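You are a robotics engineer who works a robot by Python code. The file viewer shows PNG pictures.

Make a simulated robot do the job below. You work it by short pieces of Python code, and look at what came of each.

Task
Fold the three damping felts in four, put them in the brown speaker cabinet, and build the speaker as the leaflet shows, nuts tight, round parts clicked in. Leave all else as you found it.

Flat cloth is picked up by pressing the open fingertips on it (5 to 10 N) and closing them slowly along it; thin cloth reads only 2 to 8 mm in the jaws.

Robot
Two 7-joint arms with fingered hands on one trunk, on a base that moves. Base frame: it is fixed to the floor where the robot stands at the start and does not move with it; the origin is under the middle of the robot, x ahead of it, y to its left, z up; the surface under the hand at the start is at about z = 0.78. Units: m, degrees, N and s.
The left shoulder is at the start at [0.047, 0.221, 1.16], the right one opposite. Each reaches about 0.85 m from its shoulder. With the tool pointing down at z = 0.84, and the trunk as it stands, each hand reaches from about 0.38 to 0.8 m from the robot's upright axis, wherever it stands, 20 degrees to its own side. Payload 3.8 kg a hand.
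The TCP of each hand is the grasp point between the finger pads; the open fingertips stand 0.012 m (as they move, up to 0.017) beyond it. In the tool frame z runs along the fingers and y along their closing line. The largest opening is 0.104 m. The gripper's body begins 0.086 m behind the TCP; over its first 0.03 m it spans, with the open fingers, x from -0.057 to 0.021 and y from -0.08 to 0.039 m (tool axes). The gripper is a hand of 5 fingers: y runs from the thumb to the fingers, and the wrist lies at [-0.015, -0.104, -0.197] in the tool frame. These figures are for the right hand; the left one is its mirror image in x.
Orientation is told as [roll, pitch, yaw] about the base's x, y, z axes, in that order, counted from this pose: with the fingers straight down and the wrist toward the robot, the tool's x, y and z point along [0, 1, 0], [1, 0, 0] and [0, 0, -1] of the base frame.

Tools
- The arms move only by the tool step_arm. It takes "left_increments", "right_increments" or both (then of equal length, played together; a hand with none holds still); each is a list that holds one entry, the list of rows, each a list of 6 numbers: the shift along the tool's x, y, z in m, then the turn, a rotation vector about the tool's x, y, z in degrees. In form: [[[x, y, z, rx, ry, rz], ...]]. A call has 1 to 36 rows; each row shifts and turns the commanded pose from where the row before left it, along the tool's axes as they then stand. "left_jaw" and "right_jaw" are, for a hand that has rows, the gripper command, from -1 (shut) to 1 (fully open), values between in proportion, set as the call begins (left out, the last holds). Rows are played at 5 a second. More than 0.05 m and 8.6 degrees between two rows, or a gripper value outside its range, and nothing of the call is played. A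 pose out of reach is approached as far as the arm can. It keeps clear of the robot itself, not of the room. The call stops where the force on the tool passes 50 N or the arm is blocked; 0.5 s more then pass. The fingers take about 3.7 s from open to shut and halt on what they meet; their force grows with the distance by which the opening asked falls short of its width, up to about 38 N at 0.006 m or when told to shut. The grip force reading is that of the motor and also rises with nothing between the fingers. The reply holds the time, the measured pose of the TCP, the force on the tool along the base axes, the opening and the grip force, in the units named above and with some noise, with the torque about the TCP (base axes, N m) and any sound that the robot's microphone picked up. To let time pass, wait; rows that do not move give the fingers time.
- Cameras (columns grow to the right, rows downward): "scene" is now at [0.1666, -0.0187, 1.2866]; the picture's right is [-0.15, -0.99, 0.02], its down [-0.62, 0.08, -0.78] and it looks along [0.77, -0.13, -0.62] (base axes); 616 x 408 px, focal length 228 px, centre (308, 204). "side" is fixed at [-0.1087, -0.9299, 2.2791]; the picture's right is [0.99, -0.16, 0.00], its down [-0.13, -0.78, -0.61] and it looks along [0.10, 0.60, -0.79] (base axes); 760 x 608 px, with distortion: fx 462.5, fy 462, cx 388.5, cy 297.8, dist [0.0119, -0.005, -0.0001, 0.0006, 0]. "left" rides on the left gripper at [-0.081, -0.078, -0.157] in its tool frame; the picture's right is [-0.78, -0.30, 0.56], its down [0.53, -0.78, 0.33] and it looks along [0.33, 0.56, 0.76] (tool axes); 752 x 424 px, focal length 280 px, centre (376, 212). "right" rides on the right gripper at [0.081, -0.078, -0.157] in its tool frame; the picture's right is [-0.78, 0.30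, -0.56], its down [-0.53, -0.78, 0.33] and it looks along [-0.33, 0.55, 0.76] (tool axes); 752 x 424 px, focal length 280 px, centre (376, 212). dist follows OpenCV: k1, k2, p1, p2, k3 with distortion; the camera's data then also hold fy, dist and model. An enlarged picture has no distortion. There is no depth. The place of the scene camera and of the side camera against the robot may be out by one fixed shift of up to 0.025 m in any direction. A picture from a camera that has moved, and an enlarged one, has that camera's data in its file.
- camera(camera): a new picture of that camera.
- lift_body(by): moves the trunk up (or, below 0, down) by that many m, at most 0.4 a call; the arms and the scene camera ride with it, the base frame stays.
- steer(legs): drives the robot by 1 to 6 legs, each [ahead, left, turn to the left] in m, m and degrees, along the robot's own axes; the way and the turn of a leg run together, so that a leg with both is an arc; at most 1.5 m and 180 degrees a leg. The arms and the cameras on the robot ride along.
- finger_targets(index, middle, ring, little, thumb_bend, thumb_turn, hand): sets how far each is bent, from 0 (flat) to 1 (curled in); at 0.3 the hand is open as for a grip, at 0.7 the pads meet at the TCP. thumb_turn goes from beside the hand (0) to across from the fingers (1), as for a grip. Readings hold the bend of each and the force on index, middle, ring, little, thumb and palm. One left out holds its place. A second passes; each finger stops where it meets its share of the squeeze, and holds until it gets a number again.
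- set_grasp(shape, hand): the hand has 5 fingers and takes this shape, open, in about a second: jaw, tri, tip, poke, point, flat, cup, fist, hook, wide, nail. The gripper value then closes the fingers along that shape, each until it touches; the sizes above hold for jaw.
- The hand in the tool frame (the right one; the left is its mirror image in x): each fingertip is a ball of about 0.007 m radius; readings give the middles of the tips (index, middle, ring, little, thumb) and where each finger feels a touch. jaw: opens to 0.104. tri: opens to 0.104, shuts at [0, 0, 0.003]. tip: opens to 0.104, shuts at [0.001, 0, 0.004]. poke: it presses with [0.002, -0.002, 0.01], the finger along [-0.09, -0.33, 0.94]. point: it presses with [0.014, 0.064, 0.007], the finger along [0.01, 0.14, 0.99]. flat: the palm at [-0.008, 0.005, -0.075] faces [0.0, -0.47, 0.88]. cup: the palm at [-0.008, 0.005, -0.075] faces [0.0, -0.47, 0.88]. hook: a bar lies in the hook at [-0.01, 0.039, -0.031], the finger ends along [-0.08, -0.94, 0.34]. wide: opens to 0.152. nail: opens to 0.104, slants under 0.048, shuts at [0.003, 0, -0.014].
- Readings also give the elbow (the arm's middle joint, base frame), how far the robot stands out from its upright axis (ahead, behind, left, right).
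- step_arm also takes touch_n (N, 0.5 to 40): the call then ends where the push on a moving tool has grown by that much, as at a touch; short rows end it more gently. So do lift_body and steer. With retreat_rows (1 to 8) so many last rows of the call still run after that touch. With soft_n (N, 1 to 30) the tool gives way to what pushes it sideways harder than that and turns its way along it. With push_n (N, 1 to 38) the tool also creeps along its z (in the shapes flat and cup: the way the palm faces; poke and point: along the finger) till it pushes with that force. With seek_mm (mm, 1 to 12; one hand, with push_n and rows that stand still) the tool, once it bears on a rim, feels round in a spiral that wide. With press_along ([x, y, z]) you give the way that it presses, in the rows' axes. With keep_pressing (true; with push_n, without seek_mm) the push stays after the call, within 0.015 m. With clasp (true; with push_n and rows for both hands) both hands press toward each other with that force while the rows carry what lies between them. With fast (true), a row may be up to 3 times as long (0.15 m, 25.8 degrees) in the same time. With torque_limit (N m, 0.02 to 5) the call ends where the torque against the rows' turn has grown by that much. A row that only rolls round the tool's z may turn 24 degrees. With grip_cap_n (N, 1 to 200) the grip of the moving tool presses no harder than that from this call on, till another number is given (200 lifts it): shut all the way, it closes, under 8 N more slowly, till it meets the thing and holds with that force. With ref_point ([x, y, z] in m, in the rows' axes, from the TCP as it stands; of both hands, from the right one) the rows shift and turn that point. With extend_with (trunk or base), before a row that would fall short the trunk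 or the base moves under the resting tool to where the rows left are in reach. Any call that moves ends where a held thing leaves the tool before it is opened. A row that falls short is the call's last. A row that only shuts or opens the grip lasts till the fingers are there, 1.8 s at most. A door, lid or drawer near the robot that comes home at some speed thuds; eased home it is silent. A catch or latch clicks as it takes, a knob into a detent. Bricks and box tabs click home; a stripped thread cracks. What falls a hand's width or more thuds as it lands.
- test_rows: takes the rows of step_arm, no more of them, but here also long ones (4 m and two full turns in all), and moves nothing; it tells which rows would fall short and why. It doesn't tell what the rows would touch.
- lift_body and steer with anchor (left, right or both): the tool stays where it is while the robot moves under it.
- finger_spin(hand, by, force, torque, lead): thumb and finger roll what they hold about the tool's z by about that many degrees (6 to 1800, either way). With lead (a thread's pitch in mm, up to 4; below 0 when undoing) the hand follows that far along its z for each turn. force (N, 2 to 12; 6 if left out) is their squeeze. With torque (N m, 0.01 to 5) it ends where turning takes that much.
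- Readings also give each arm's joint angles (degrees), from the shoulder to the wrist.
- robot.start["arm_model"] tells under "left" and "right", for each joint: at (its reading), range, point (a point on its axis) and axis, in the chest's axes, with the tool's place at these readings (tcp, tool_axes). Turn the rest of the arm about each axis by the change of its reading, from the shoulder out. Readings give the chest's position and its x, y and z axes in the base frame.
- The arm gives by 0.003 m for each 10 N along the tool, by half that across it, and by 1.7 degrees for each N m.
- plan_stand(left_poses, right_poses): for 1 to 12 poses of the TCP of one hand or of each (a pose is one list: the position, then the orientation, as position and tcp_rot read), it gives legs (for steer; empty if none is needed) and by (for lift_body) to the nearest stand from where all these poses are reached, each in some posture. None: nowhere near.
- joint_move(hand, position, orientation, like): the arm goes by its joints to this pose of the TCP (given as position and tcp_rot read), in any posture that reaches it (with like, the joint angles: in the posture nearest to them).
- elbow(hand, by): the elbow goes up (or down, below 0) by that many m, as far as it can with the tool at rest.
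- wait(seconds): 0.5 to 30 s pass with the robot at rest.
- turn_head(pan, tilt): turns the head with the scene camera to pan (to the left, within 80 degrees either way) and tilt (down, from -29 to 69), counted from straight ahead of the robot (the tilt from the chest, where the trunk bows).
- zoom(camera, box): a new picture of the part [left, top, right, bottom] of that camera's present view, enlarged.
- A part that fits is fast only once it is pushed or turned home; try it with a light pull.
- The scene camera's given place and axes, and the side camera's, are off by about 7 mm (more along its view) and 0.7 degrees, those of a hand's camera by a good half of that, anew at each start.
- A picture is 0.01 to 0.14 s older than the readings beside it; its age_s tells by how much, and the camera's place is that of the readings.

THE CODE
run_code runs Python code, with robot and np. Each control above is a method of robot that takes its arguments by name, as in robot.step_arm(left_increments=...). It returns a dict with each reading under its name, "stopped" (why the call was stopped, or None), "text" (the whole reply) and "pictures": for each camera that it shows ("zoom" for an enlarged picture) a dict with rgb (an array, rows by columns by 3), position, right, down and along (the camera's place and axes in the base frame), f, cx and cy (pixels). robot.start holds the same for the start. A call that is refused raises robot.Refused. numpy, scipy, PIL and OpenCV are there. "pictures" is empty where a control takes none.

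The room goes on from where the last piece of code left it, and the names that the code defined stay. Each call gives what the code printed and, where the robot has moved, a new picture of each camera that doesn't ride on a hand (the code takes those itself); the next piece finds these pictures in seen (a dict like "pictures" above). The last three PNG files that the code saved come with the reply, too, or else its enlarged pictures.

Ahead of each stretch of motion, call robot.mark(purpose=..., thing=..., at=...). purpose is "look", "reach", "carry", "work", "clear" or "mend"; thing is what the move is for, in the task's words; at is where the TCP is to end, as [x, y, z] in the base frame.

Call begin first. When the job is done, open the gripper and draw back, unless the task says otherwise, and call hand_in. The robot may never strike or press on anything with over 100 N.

Request:
begin()

```text
The code runs in /workdir/runs/start0.
t: 0.0
left_position: [0.4902, 0.0755, 1.4205]
left_tcp_rot: [0.2, 0.4, -0.1]
left_wrist_force: [0.0, 0.0, 0.0]
left_wrist_torque: [0.0, 0.0, 0.0]
left_width: 0.1037
left_gripper_force: 0.0
left_shape: jaw
left_bend: [0.3, 0.3, 0.3, 0.3, 0.3, 0.97]
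left_finger forces: [0.0, 0.0, 0.0, 0.1, 0.0, 0.0]
left_fingertips: [[-0.0056, 0.0577, 0.0037], [0.011, 0.0585, 0.0038], [0.0278, 0.0599, -0.0002], [0.0431, 0.0571, -0.019], [0.0, -0.0591, 0.0017]]
left_joint angles: [154.1, 13.3, -98.6, 50.1, 107.6, -99.9, 36.6]
left_elbow: [0.21, 0.26, 1.4011]
right_position: [0.4322, -0.3185, 1.4408]
right_tcp_rot: [0.2, -0.1, 0.5]
right_wrist_force: [0.0, 0.0, 0.0]
right_wrist_torque: [0.0, 0.0, 0.0]
right_width: 0.1037
right_gripper_force: 0.1
right_shape: jaw
right_bend: [0.3, 0.3, 0.3, 0.3, 0.3, 0.97]
right_finger forces: [0.0, 0.0, 0.2, 0.0, 0.0, 0.0]
right_fingertips: [[0.0065, 0.0577, 0.0032], [-0.0112, 0.0593, 0.0048], [-0.0286, 0.0588, 0.0001], [-0.0426, 0.0571, -0.0185], [0.0004, -0.0589, 0.0016]]
right_joint angles: [160.5, 43.2, -97.9, 60.1, -77.9, 108.3, -162.7]
right_elbow: [0.1561, -0.3999, 1.366]
trunk travel left (down, up): [-0.237, 0.219]
robot x, y, heading: [0.0027, -0.004, 0.2]
stands out: [0.56, 0.34, 0.33, 0.46]
chest position: [0.0038, -0.0004, 1.1661]
chest axes: [[0.9924, 0.0005, -0.1231], [-0.0005, 1.0, 0.0001], [0.1231, 0.0, 0.9924]]
head pan, tilt: [-9.0, 31.6]
at 0 s; pictures: scene, side
```

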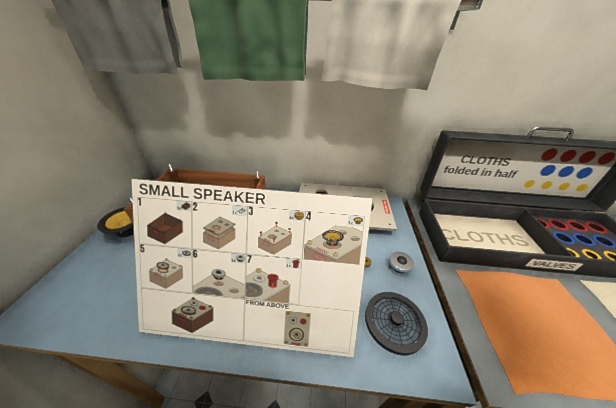

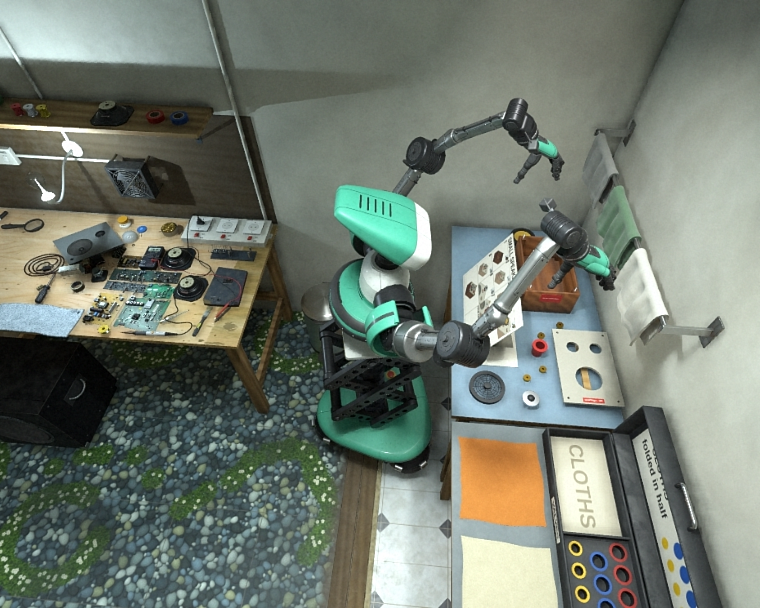

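```python
import numpy as np, json
from PIL import Image
print(robot.start.keys())
print(robot.start["arm_model"])
for k,p in robot.start['pictures'].items():
    print(k,{a:b for a,b in p.items() if a!='rgb'})
r=robot.zoom(camera='scene',box=[125,170,385,365])
print(r['text'])
print(r['pictures']['zoom']['rgb'].shape)
r=robot.zoom(camera='side',box=[440,210,640,430])
```

```text
dict_keys(['stopped', 'text', 't', 'left_position', 'left_tcp_rot', 'left_wrist_force', 'left_wrist_torque', 'left_width', 'left_gripper_force', 'left_shape', 'left_bend', 'left_finger forces', 'left_fingertips', 'left_joint angles', 'left_elbow', 'right_position', 'right_tcp_rot', 'right_wrist_force', 'right_wrist_torque', 'right_width', 'right_gripper_force', 'right_shape', 'right_bend', 'right_finger forces', 'right_fingertips', 'right_joint angles', 'right_elbow', 'trunk travel left (down, up)', 'robot x, y, heading', 'stands out', 'chest position', 'chest axes', 'head pan, tilt', 'pictures', 'arm_model'])
{'left': {'at': [154.09, 13.35, -98.58, 50.12, 107.57, -99.92, 36.59], 'range': [[-66.0, 170.0], [-23.0, 147.0], [-147.0, 147.0], [2.0, 144.0], [-164.0, 164.0], [-115.0, 115.0], [-172.0, 172.0]], 'point': [[0.0441, 0.1522, -0.0002], [0.0441, 0.2212, -0.0002], [0.0816, 0.2414, 0.0763], [0.176, 0.2601, 0.259], [0.229, 0.2217, 0.3462], [0.3304, 0.09, 0.495], [0.3682, 0.0901, 0.4551]], 'axis': [[0.0, -1.0, 0.0001], [-0.898, 0.0, 0.4401], [-0.4282, -0.2309, -0.8737], [0.8728, 0.1451, -0.4661], [-0.4544, 0.5902, -0.6672], [-0.4334, -0.8008, -0.4133], [-0.6883, -0.0019, 0.7254]], 'slides': [False, False, False, False, False, False, False], 'tcp': [0.4564, 0.0756, 0.3108], 'tool_axes': [[0.0013, 1.0, 0.0038], [0.9936, -0.0017, 0.1131], [0.1131, 0.0036, -0.9936]]}, 'right': {'at': [160.55, 43.24,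 -97.9, 60.11, -77.91, 108.33, -162.66], 'range': [[-66.0, 170.0], [-23.0, 147.0], [-147.0, 147.0], [2.0, 144.0], [-164.0, 164.0], [-115.0, 115.0], [-172.0, 172.0]], 'point': [[0.0441, -0.152, -0.0002], [0.0441, -0.221, -0.0002], [0.0655, -0.281, 0.0599], [0.1262, -0.3997, 0.2177], [0.1725, -0.3981, 0.3164], [0.2689, -0.3347, 0.5072], [0.3071, -0.3343, 0.4676]], 'axis': [[0.0, -1.0, 0.0001], [0.9418, 0.0, -0.3363], [0.245, -0.6851, 0.6861], [-0.9011, 0.1002, 0.4218], [0.4322, 0.2842, 0.8559], [-0.2221, 0.9534, -0.2044], [0.6938, 0.0072, -0.7202]], 'slides': [False, False, False, False, False, False, False], 'tcp': [0.3963, -0.3183, 0.3241], 'tool_axes': [[-0.0079, 1.0, 0.0025], [0.9927, 0.0075, 0.1207], [0.1206, 0.0034, -0.9927]]}}
scene {'position': array([ 0.1666, -0.0187,  1.2866]), 'right': array([-0.1545, -0.9878,  0.0192]), 'down': array([-0.618 ,  0.0815, -0.782 ]), 'along': array([ 0.7709, -0.1326, -0.623 ]), 'f': 227.9, 'cx': 308.0, 'cy': 204.0, 'age_s': 0.092}
right {'position': array([ 0.3531, -0.2392,  1.5984]), 'right': array([ 0.3019, -0.7762,  0.5535]), 'down': array([-0.772 , -0.5397, -0.3357]), 'along': array([ 0.5593, -0.326 , -0.7622]), 'f': 280.4, 'cx': 376.0, 'cy': 212.0, 'age_s': 0.07}
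left {'position': array([ 0.413 , -0.0068,  1.5779]), 'right': array([-0.3005, -0.7733, -0.5583]), 'down': array([-0.7784,  0.5371, -0.3249]), 'along': array([ 0.5511,  0.3371, -0.7634]), 'f': 280.4, 'cx': 376.0, 'cy': 212.0, 'age_s': 0.079}
side {'position': array([-0.1087, -0.9299,  2.2791]), 'right': array([ 0.9873, -0.1586,  0.    ]), 'down': array([-0.1255, -0.7812, -0.6116]), 'along': array([ 0.097 ,  0.6039, -0.7912]), 'f': 462.5, 'cx': 388.5, 'cy': 297.8, 'fy': 462.0, 'dist': array([ 0.0119, -0.005 , -0.0001,  0.0006,  0.    ]), 'model': 'radial', 'age_s': 0.072}
2.09 times; it has an f, cx and cy of its own
(408, 616, 3)
at 0 s; pictures: 002_zoom.png, 003_zoom.png
```

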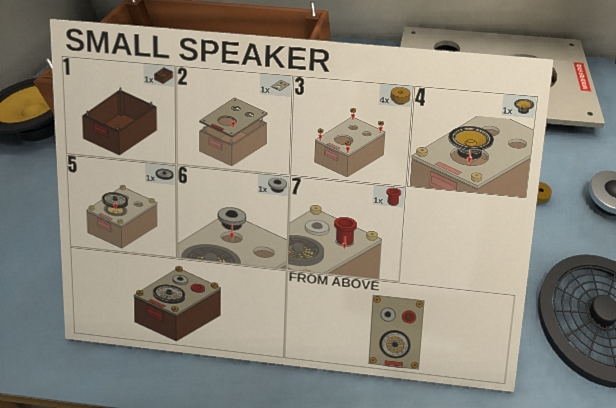

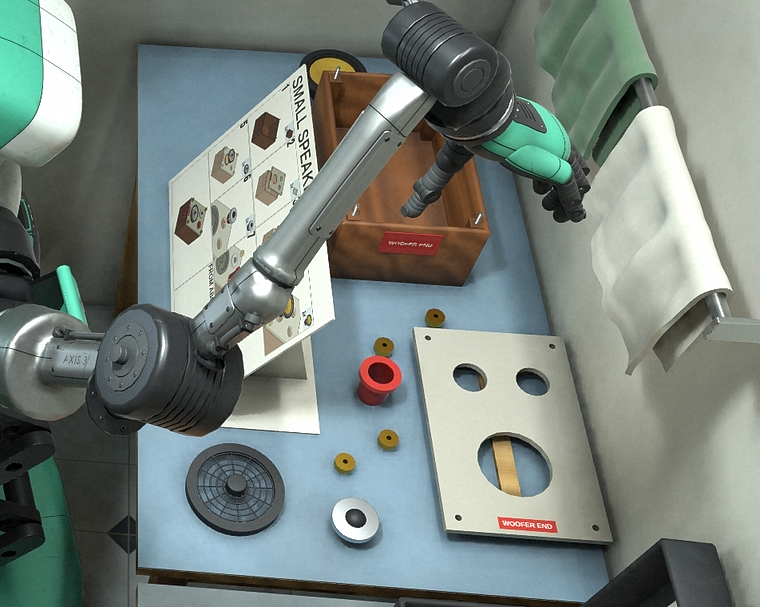

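```python
def save(p,name,scale=1):
    im=Image.fromarray(np.asarray(p['rgb'] if isinstance(p,dict) else p).astype(np.uint8))
    if scale!=1: im=im.resize((int(im.width*scale),int(im.height*scale)),Image.LANCZOS)
    im.save(name)
def Z(cam,box):
    return robot.zoom(camera=cam,box=box)['pictures']['zoom']
def C(cam):
    return robot.camera(camera=cam)['pictures'][cam]
a=Z('scene',[135,192,255,272]); b=Z('scene',[245,200,365,280]); c=Z('scene',[135,242,255,322]); d=Z('scene',[243,255,375,355])
top=np.hstack([a['rgb'],b['rgb']]); bot=np.hstack([c['rgb'],d['rgb']])
save(np.vstack([top,bot]),'leaf.png')
L0=C('left');R0=C('right')
save(L0,'l.png',1.5);save(R0,'r.png',1.5)
```

```text
at 0 s; pictures: leaf.png, l.png, r.png
```

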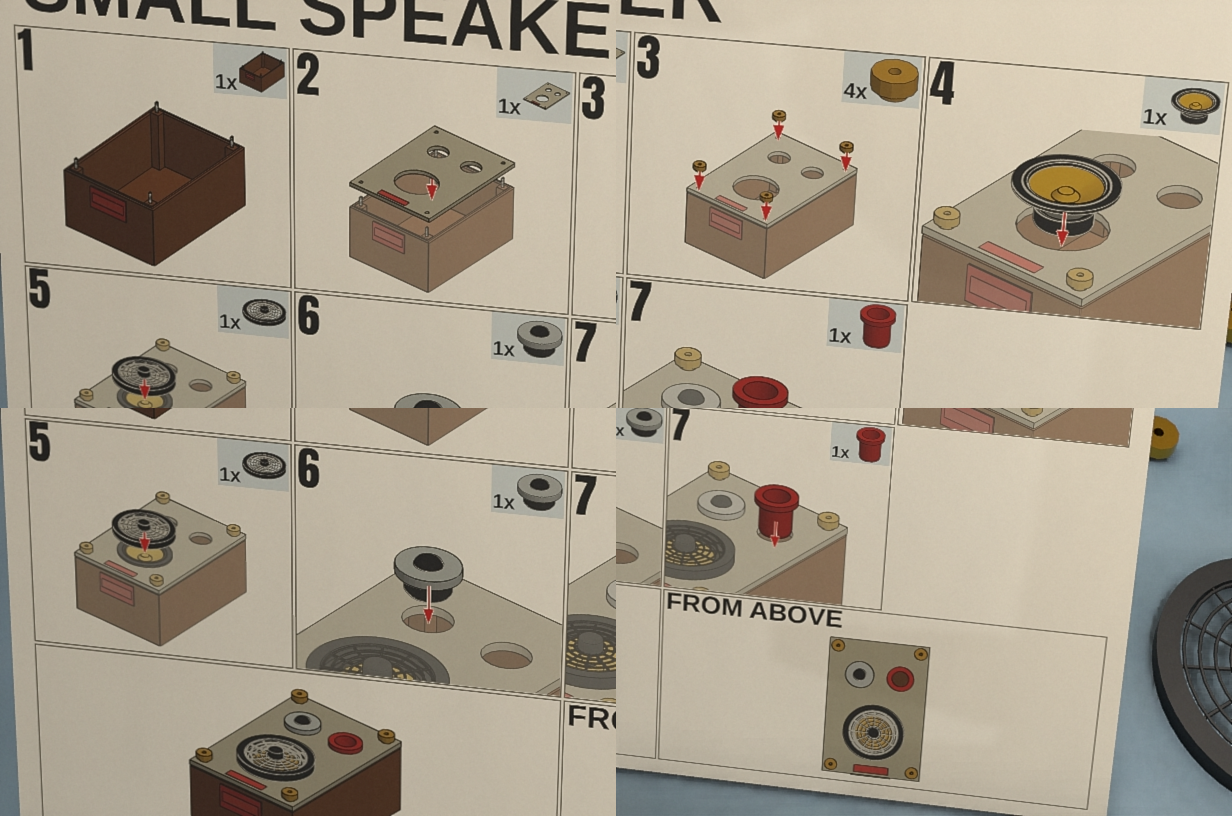

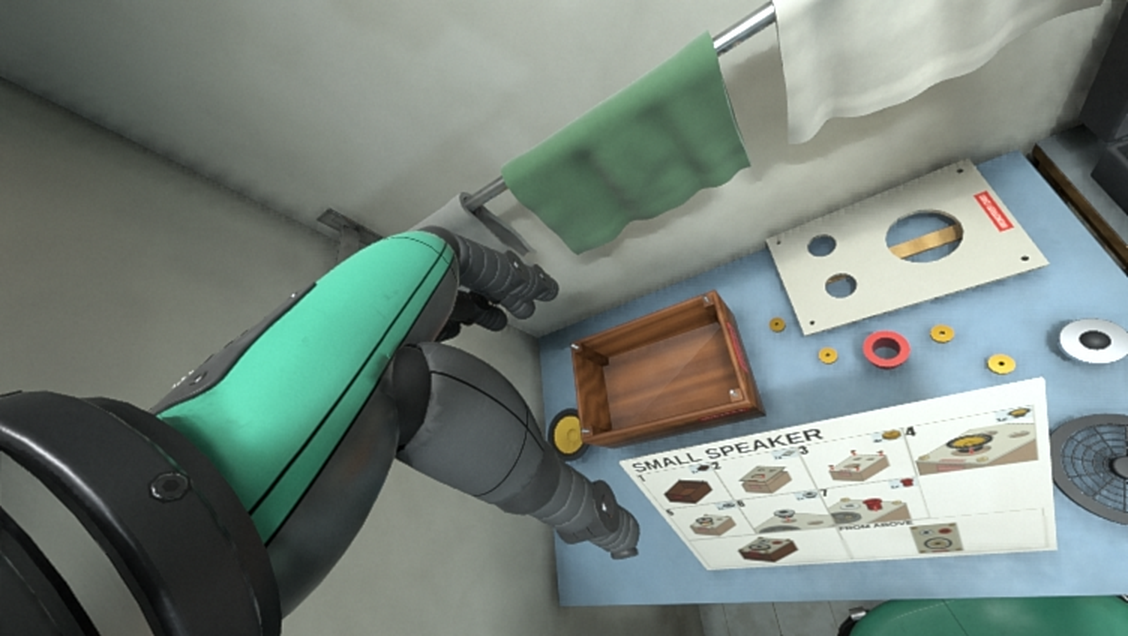

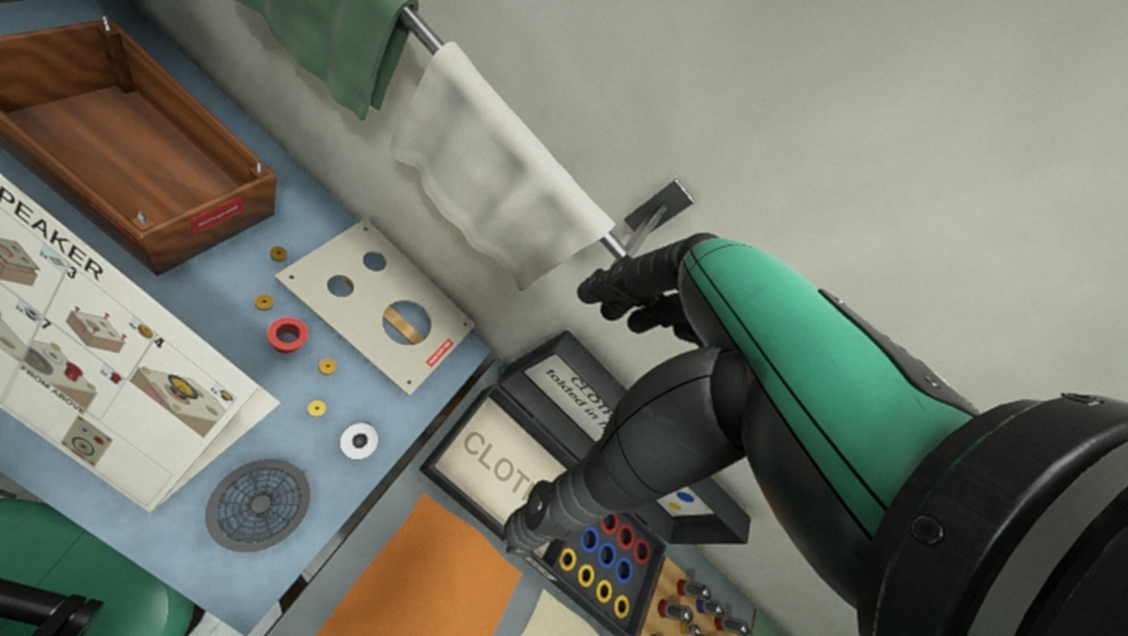

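```python
a=Z('side',[560,100,760,370]); save(a,'a.png',1.3)
b=Z('side',[420,400,760,608]); save(b,'b.png',1.3)
c=Z('scene',[30,0,500,180]); save(c,'c.png',1.6)
```

```text
at 0 s; pictures: a.png, b.png, c.png
```

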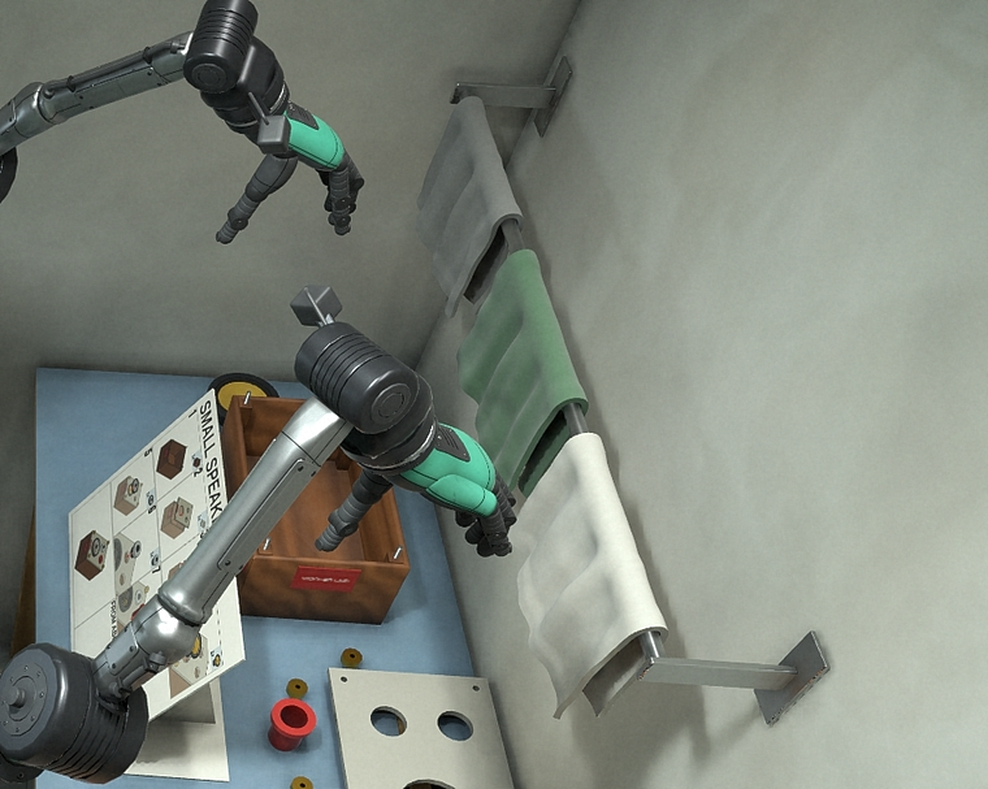

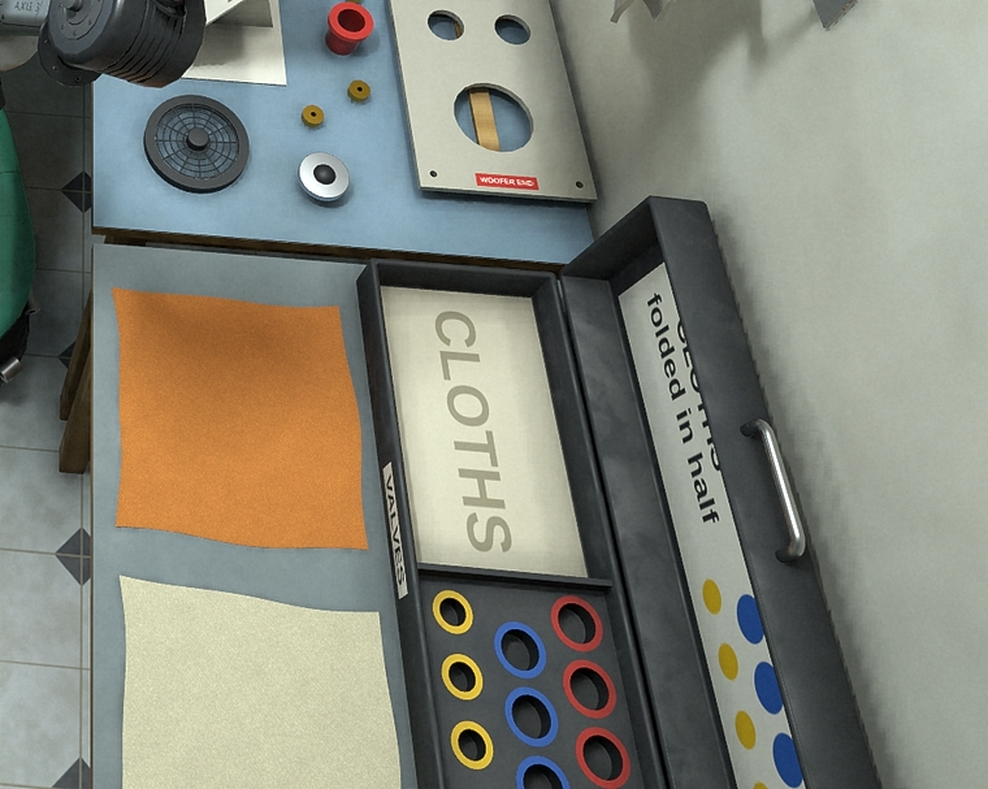

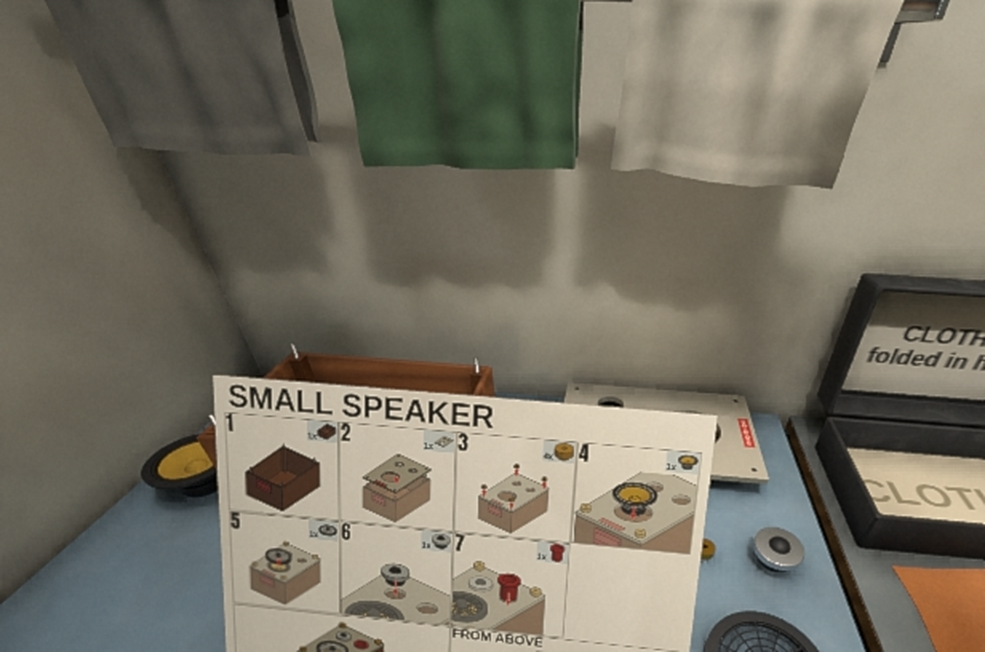

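```python
import cv2
from PIL import ImageDraw
from scipy.spatial.transform import Rotation as Rot
np.set_printoptions(precision=4,suppress=True)
def ray(p,u,v):
    fy=p.get('fy',p['f'])
    x=(u-p['cx'])/p['f']; y=(v-p['cy'])/fy
    if 'dist' in p and p['dist'] is not None:
        K=np.array([[p['f'],0,p['cx']],[0,fy,p['cy']],[0,0,1]])
        x,y=cv2.undistortPoints(np.array([[[u,v]]],float),K,np.array(p['dist'],float))[0,0]
    d=x*np.array(p['right'])+y*np.array(p['down'])+np.array(p['along'])
    return np.array(p['position'],float),d/np.linalg.norm(d)
def onz(p,u,v,z):
    o,d=ray(p,u,v); return o+d*(z-o[2])/d[2]
def onx(p,u,v,x):
    o,d=ray(p,u,v); return o+d*(x-o[0])/d[0]
def tri(*obs):
    A=np.zeros((3,3));b=np.zeros(3);rs=[]
    for p,u,v in obs:
        o,d=ray(p,u,v);M=np.eye(3)-np.outer(d,d);A+=M;b+=M@o;rs.append((o,M))
    X=np.linalg.solve(A,b)
    return X,np.array([np.linalg.norm(M@(X-o)) for o,M in rs])
def proj(p,X):
    X=np.asarray(X,float)-np.array(p['position'])
    z=X@np.array(p['along']);x=X@np.array(p['right'])/z;y=X@np.array(p['down'])/z
    if 'dist' in p and p['dist'] is not None:
        k1,k2,p1,p2,k3=p['dist'];r2=x*x+y*y;f=1+k1*r2+k2*r2*r2+k3*r2**3
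        x,y=x*f+2*p1*x*y+p2*(r2+2*x*x),y*f+p1*(r2+2*y*y)+2*p2*x*y
    return np.stack([p['cx']+p['f']*x,p['cy']+p.get('fy',p['f'])*y],-1)
def grid(p,name,box=None,scale=2,step=50,pts=None):
    im=Image.fromarray(np.asarray(p['rgb']).astype(np.uint8))
    if box is None: box=[0,0,im.width,im.height]
    im=im.crop(box).resize((int((box[2]-box[0])*scale),int((box[3]-box[1])*scale)),Image.LANCZOS)
    d=ImageDraw.Draw(im)
    if step:
      for u in range((box[0]//step+1)*step,box[2],step):
        d.line([((u-box[0])*scale,0),((u-box[0])*scale,8)],fill=(255,0,0));d.text(((u-box[0])*scale+2,8),str(u),fill=(255,255,0))
      for v in range((box[1]//step+1)*step,box[3],step):
        d.line([(0,(v-box[1])*scale),(8,(v-box[1])*scale)],fill=(255,0,0));d.text((10,(v-box[1])*scale-4),str(v),fill=(255,255,0))
    if pts is not None:
        for X in pts:
            u,v=proj(p,X);x=(u-box[0])*scale;y=(v-box[1])*scale
            d.line([(x-4,y),(x+4,y)],fill=(255,0,255));d.line([(x,y-4),(x,y+4)],fill=(255,0,255))
    im.save(name)
S0=C('scene');D0=C('side')
Lz=Z('left',[340,80,752,424]);Rz=Z('right',[0,0,400,424])
for p in (Lz,Rz): print({a:b for a,b in p.items() if a!='rgb'},p['rgb'].shape)
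save(Lz,'l.png',2);save(Rz,'r.png',2)
```

```text
{'position': array([ 0.413 , -0.0068,  1.5779]), 'right': array([-0.3005, -0.7733, -0.5583]), 'down': array([-0.7784,  0.5371, -0.3249]), 'along': array([ 0.5511,  0.3371, -0.7634]), 'f': 345.6, 'cx': 288.6, 'cy': 162.7, 'age_s': 0.079} (424, 752, 3)
{'position': array([ 0.3531, -0.2392,  1.5984]), 'right': array([ 0.3019, -0.7762,  0.5535]), 'down': array([-0.772 , -0.5397, -0.3357]), 'along': array([ 0.5593, -0.326 , -0.7622]), 'f': 280.4, 'cx': 376.0, 'cy': 212.0, 'age_s': 0.07} (424, 752, 3)
at 0 s; pictures: l.png, r.png
```

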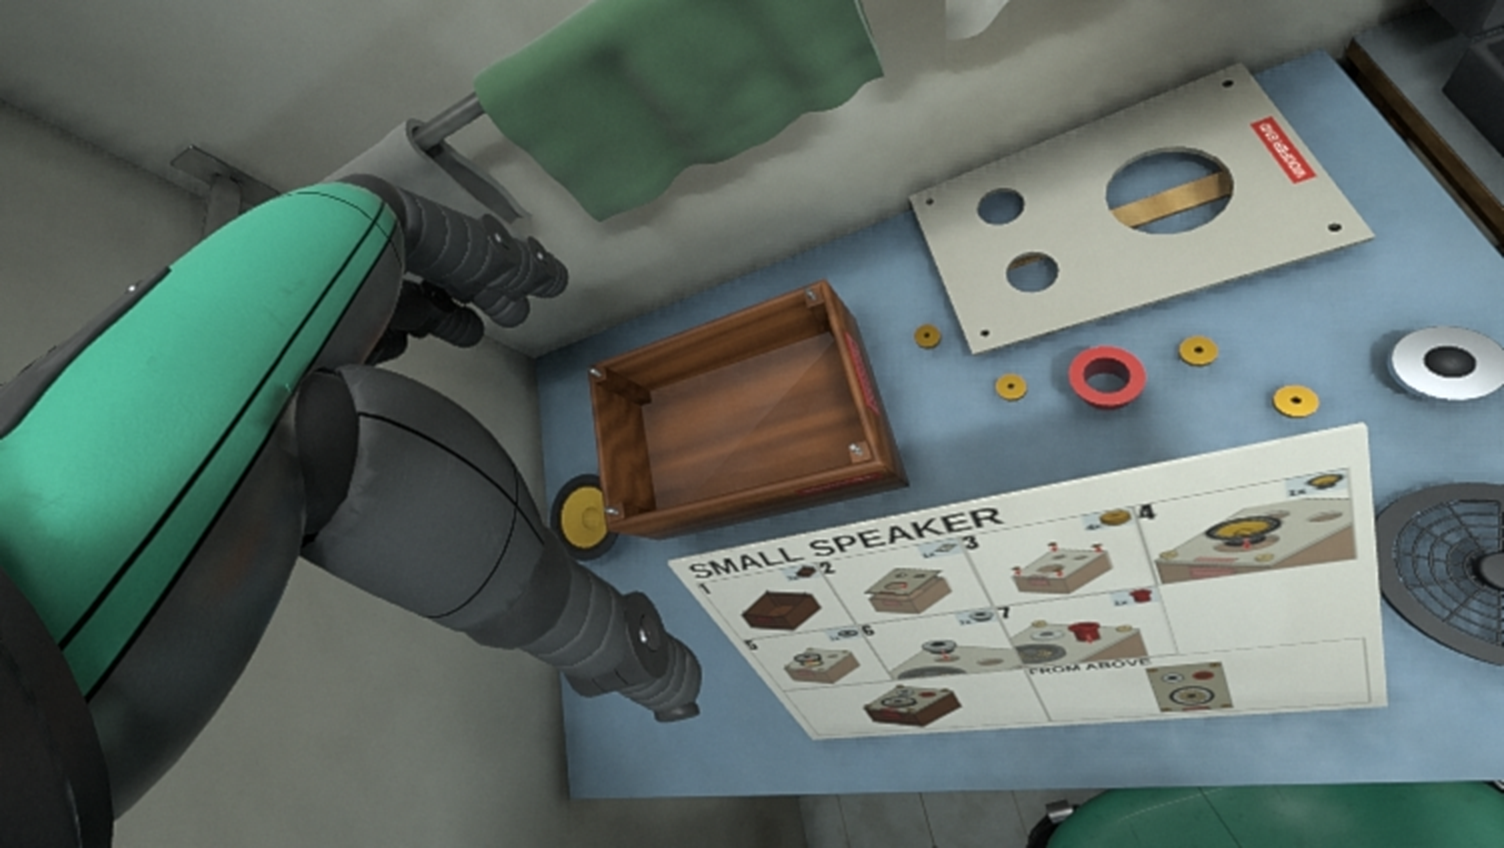

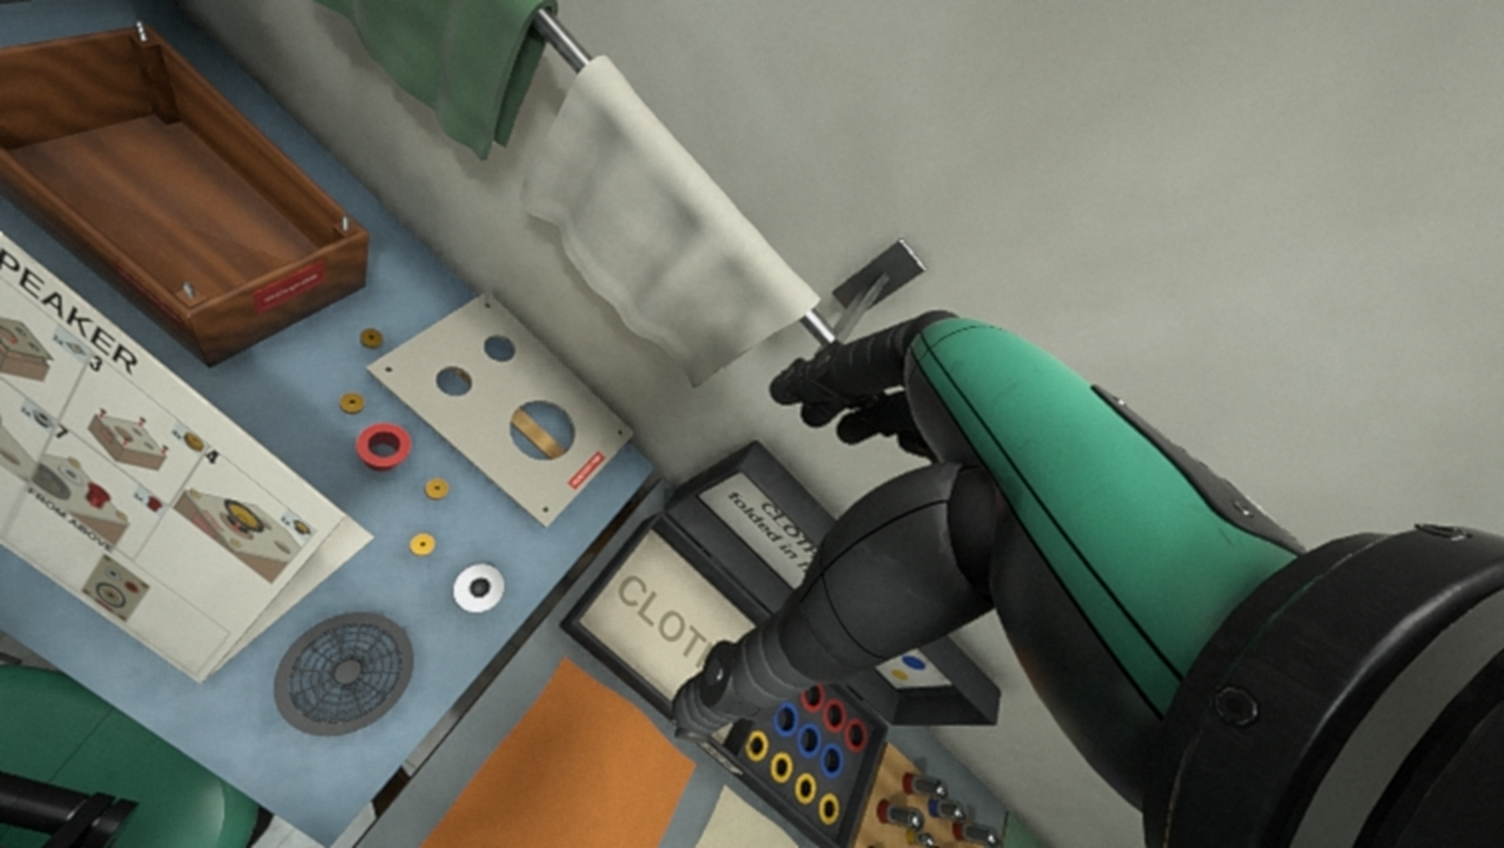

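```python
pts={'nutA':((927,335),(371,338)),'nutB':((1011,386),(351,403)),'nutC':((1198,350),(436,488)),'nutD':((1296,401),(422,544)),
'tweeter':((1448,361),(480,587)),'port':((1107,375),(383,444)),'h_far_left':((929,201),(487,305)),'h_near_left':((985,333),(388,369)),'h_far_right':((1228,83),(621,432)),'h_near_right':((1335,227),(545,509)),
'stud_fl':((595,371),(140,25)),'stud_fr':((812,294),(345,218)),'stud_nr':((856,447),(186,286)),'tablefr':((1325,53),(652,467)),'leaf_tr':((1365,425),(372,537)),'leaf_br':((1387,706),(201,682)),'cab_bot_nr':((908,484),(212,364)),
'green_br':((884,76),(484,158))}
P={}
for k,(a,b) in pts.items():
    X,e=tri((Lz,a[0]/2,a[1]/2),(Rz,b[0]/2,b[1]/2));P[k]=X;print(k,X,e)
for k,a in {'tab_nl':(570,798),'tab_fl':(537,357),'leaf_bl':(812,740),'tab_n':(1400,783)}.items(): print(k,onz(Lz,a[0]/2,a[1]/2,0.78))
grid(D0,'a.png',box=[420,80,760,440],scale=3.5,step=20,pts=list(P.values()))
grid(S0,'b.png',scale=2.4,step=20,pts=list(P.values()))
```

```text
nutA [ 0.6865 -0.0397  0.8346] [0.0012 0.0012]
nutB [ 0.6038 -0.0726  0.8316] [0.0014 0.0014]
nutC [ 0.5612 -0.2049  0.8303] [0.0002 0.0002]
nutD [ 0.4967 -0.229   0.8275] [0.0003 0.0003]
tweeter [ 0.4795 -0.3107  0.8385] [0.0005 0.0005]
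port [ 0.567  -0.1333  0.8693] [0.0005 0.0005]
h_far_left [ 0.805  -0.1184  0.8572] [0.0002 0.0002]
h_near_left [ 0.6538 -0.0815  0.854 ] [0.0004 0.0004]
h_far_right [ 0.7494 -0.3657  0.8513] [0.0017 0.0017]
h_near_right [ 0.5955 -0.3281  0.851 ] [0.0007 0.0007]
stud_fl [0.7802 0.2566 0.9808] [0.0003 0.0003]
stud_fr [0.7305 0.0256 0.9659] [0.0015 0.0015]
stud_nr [0.5836 0.064  0.9618] [0.0019 0.0019]
tablefr [ 0.7367 -0.4366  0.8309] [0.0025 0.0025]
leaf_tr [ 0.4519 -0.1938  0.9989] [0.0003 0.0003]
leaf_br [ 0.3031 -0.1378  0.8125] [0.0002 0.0002]
cab_bot_nr [0.5685 0.0546 0.8263] [0. 0.]
green_br [ 0.7235 -0.0955  1.1839] [0.0021 0.0021]
tab_nl [0.4309 0.5734 0.78  ]
tab_fl [0.9832 0.4282 0.78  ]
leaf_bl [0.4006 0.2689 0.78  ]
tab_n [ 0.2567 -0.1174  0.78  ]
at 0 s; pictures: a.png, b.png
```

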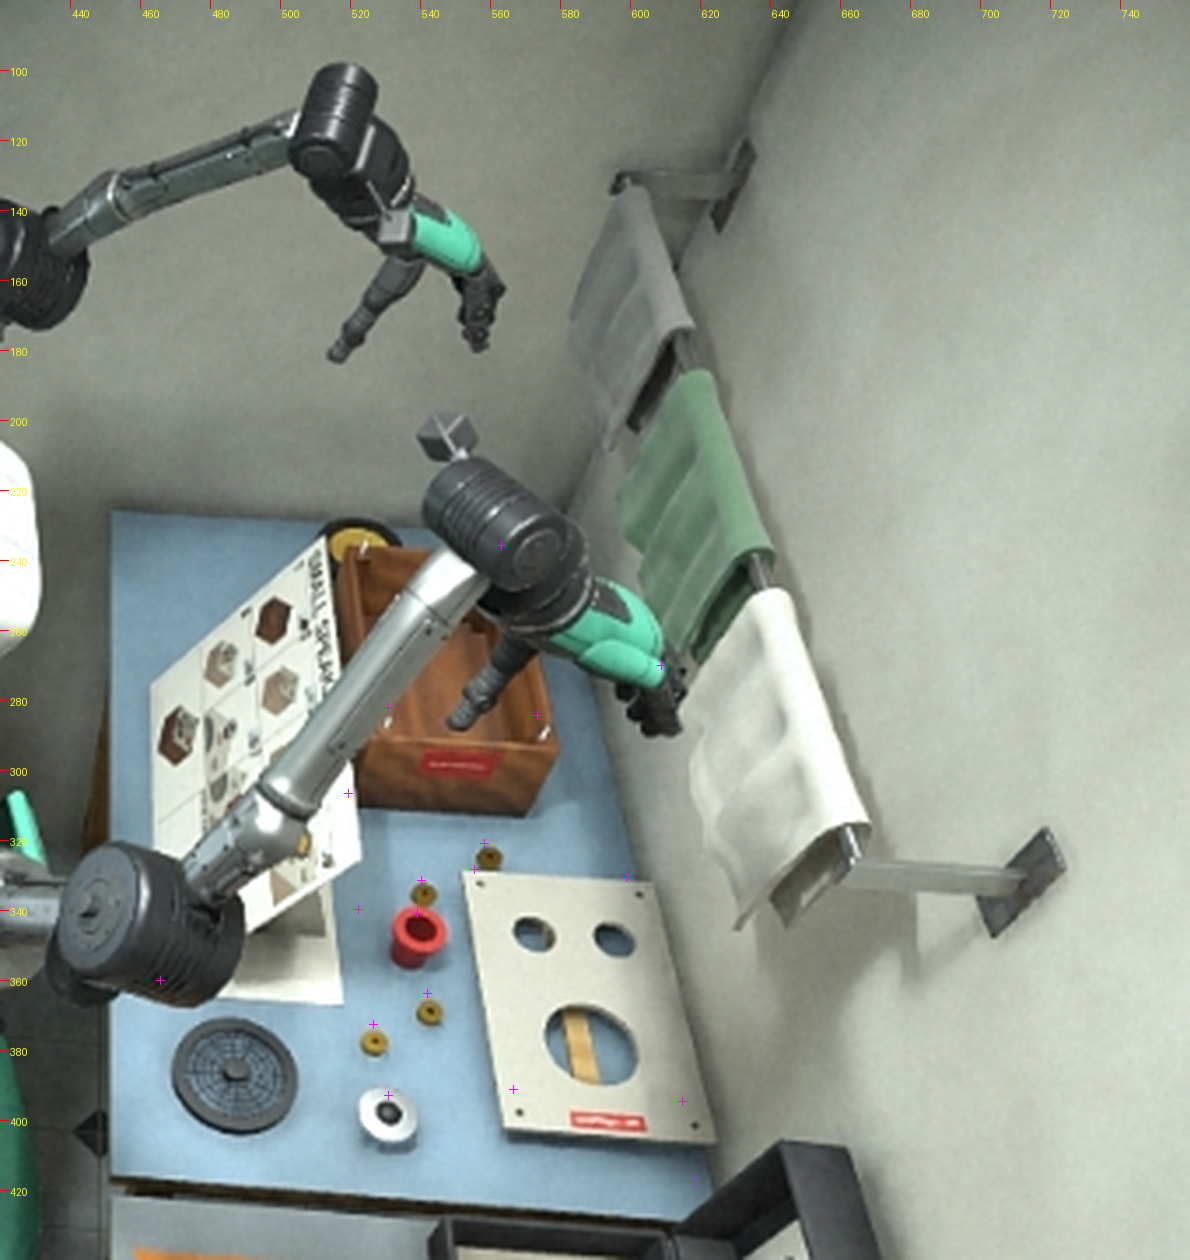

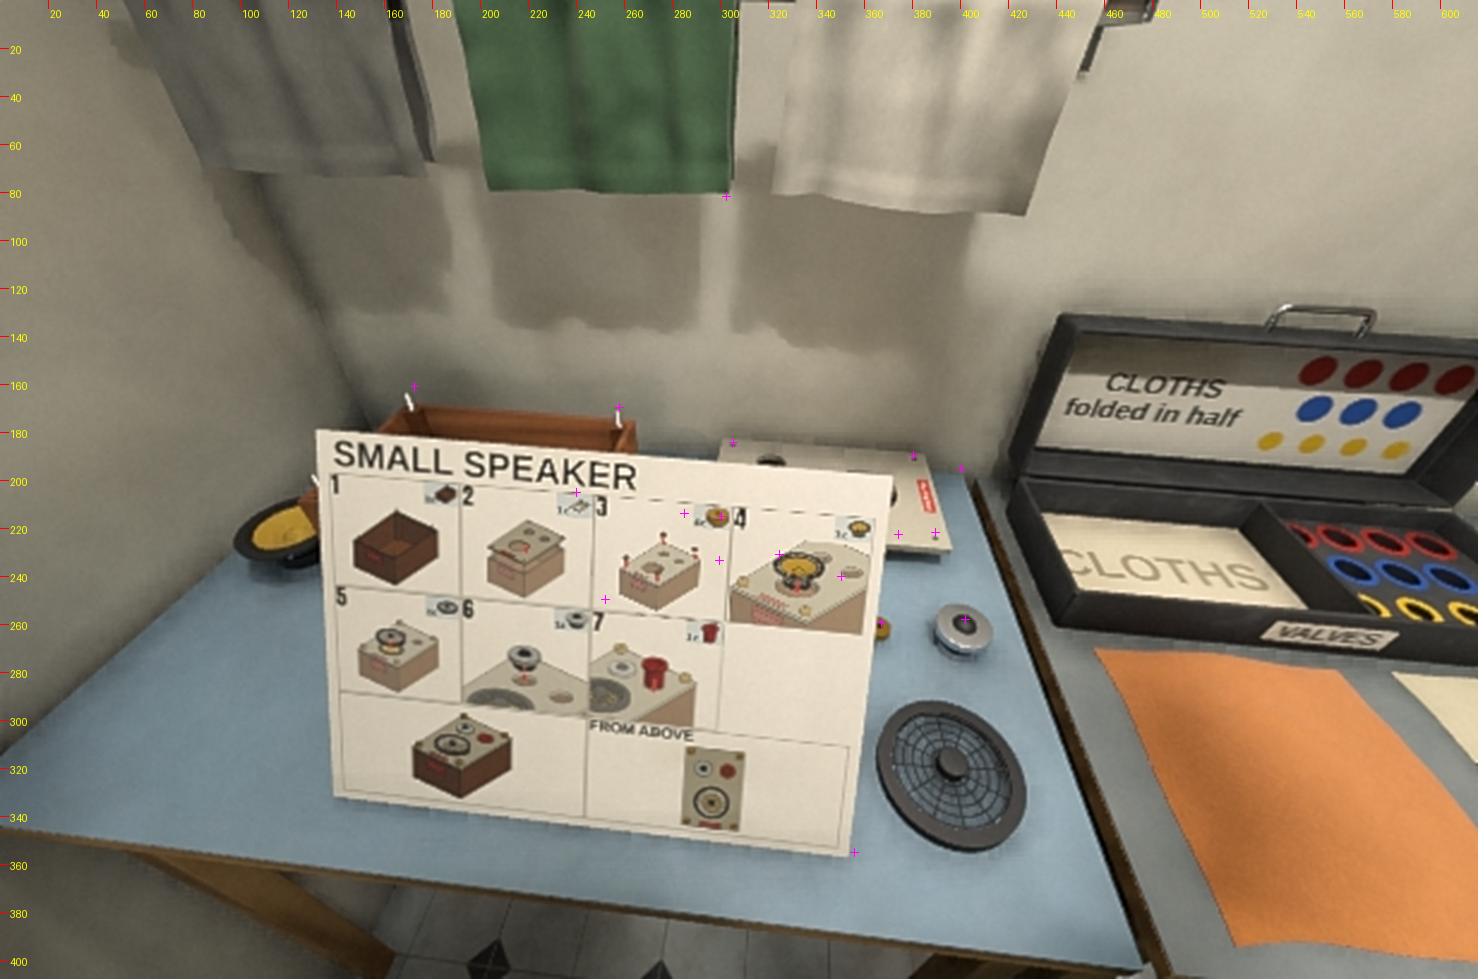

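```python
Da=Z('side',[440,300,640,430]);Db=Z('side',[440,210,620,330]);Dc=Z('side',[560,110,740,360])
grid(Da,'a.png',scale=2,step=0);grid(Db,'b.png',scale=2,step=0);grid(Dc,'c.png',scale=2,step=0)
for p in (Da,Db,Dc): print(p['f'],p['cx'],p['cy'],p['rgb'].shape,p['along'])
```

```text
1765.2 -196.2 46.7 (607, 760, 3) [ 0.097   0.6039 -0.7912]
1961.2 -218.4 421.3 (607, 760, 3) [ 0.097   0.6039 -0.7912]
1124.8 -184.5 455.4 (607, 760, 3) [ 0.097   0.6039 -0.7912]
at 0 s; pictures: a.png, b.png, c.png
```

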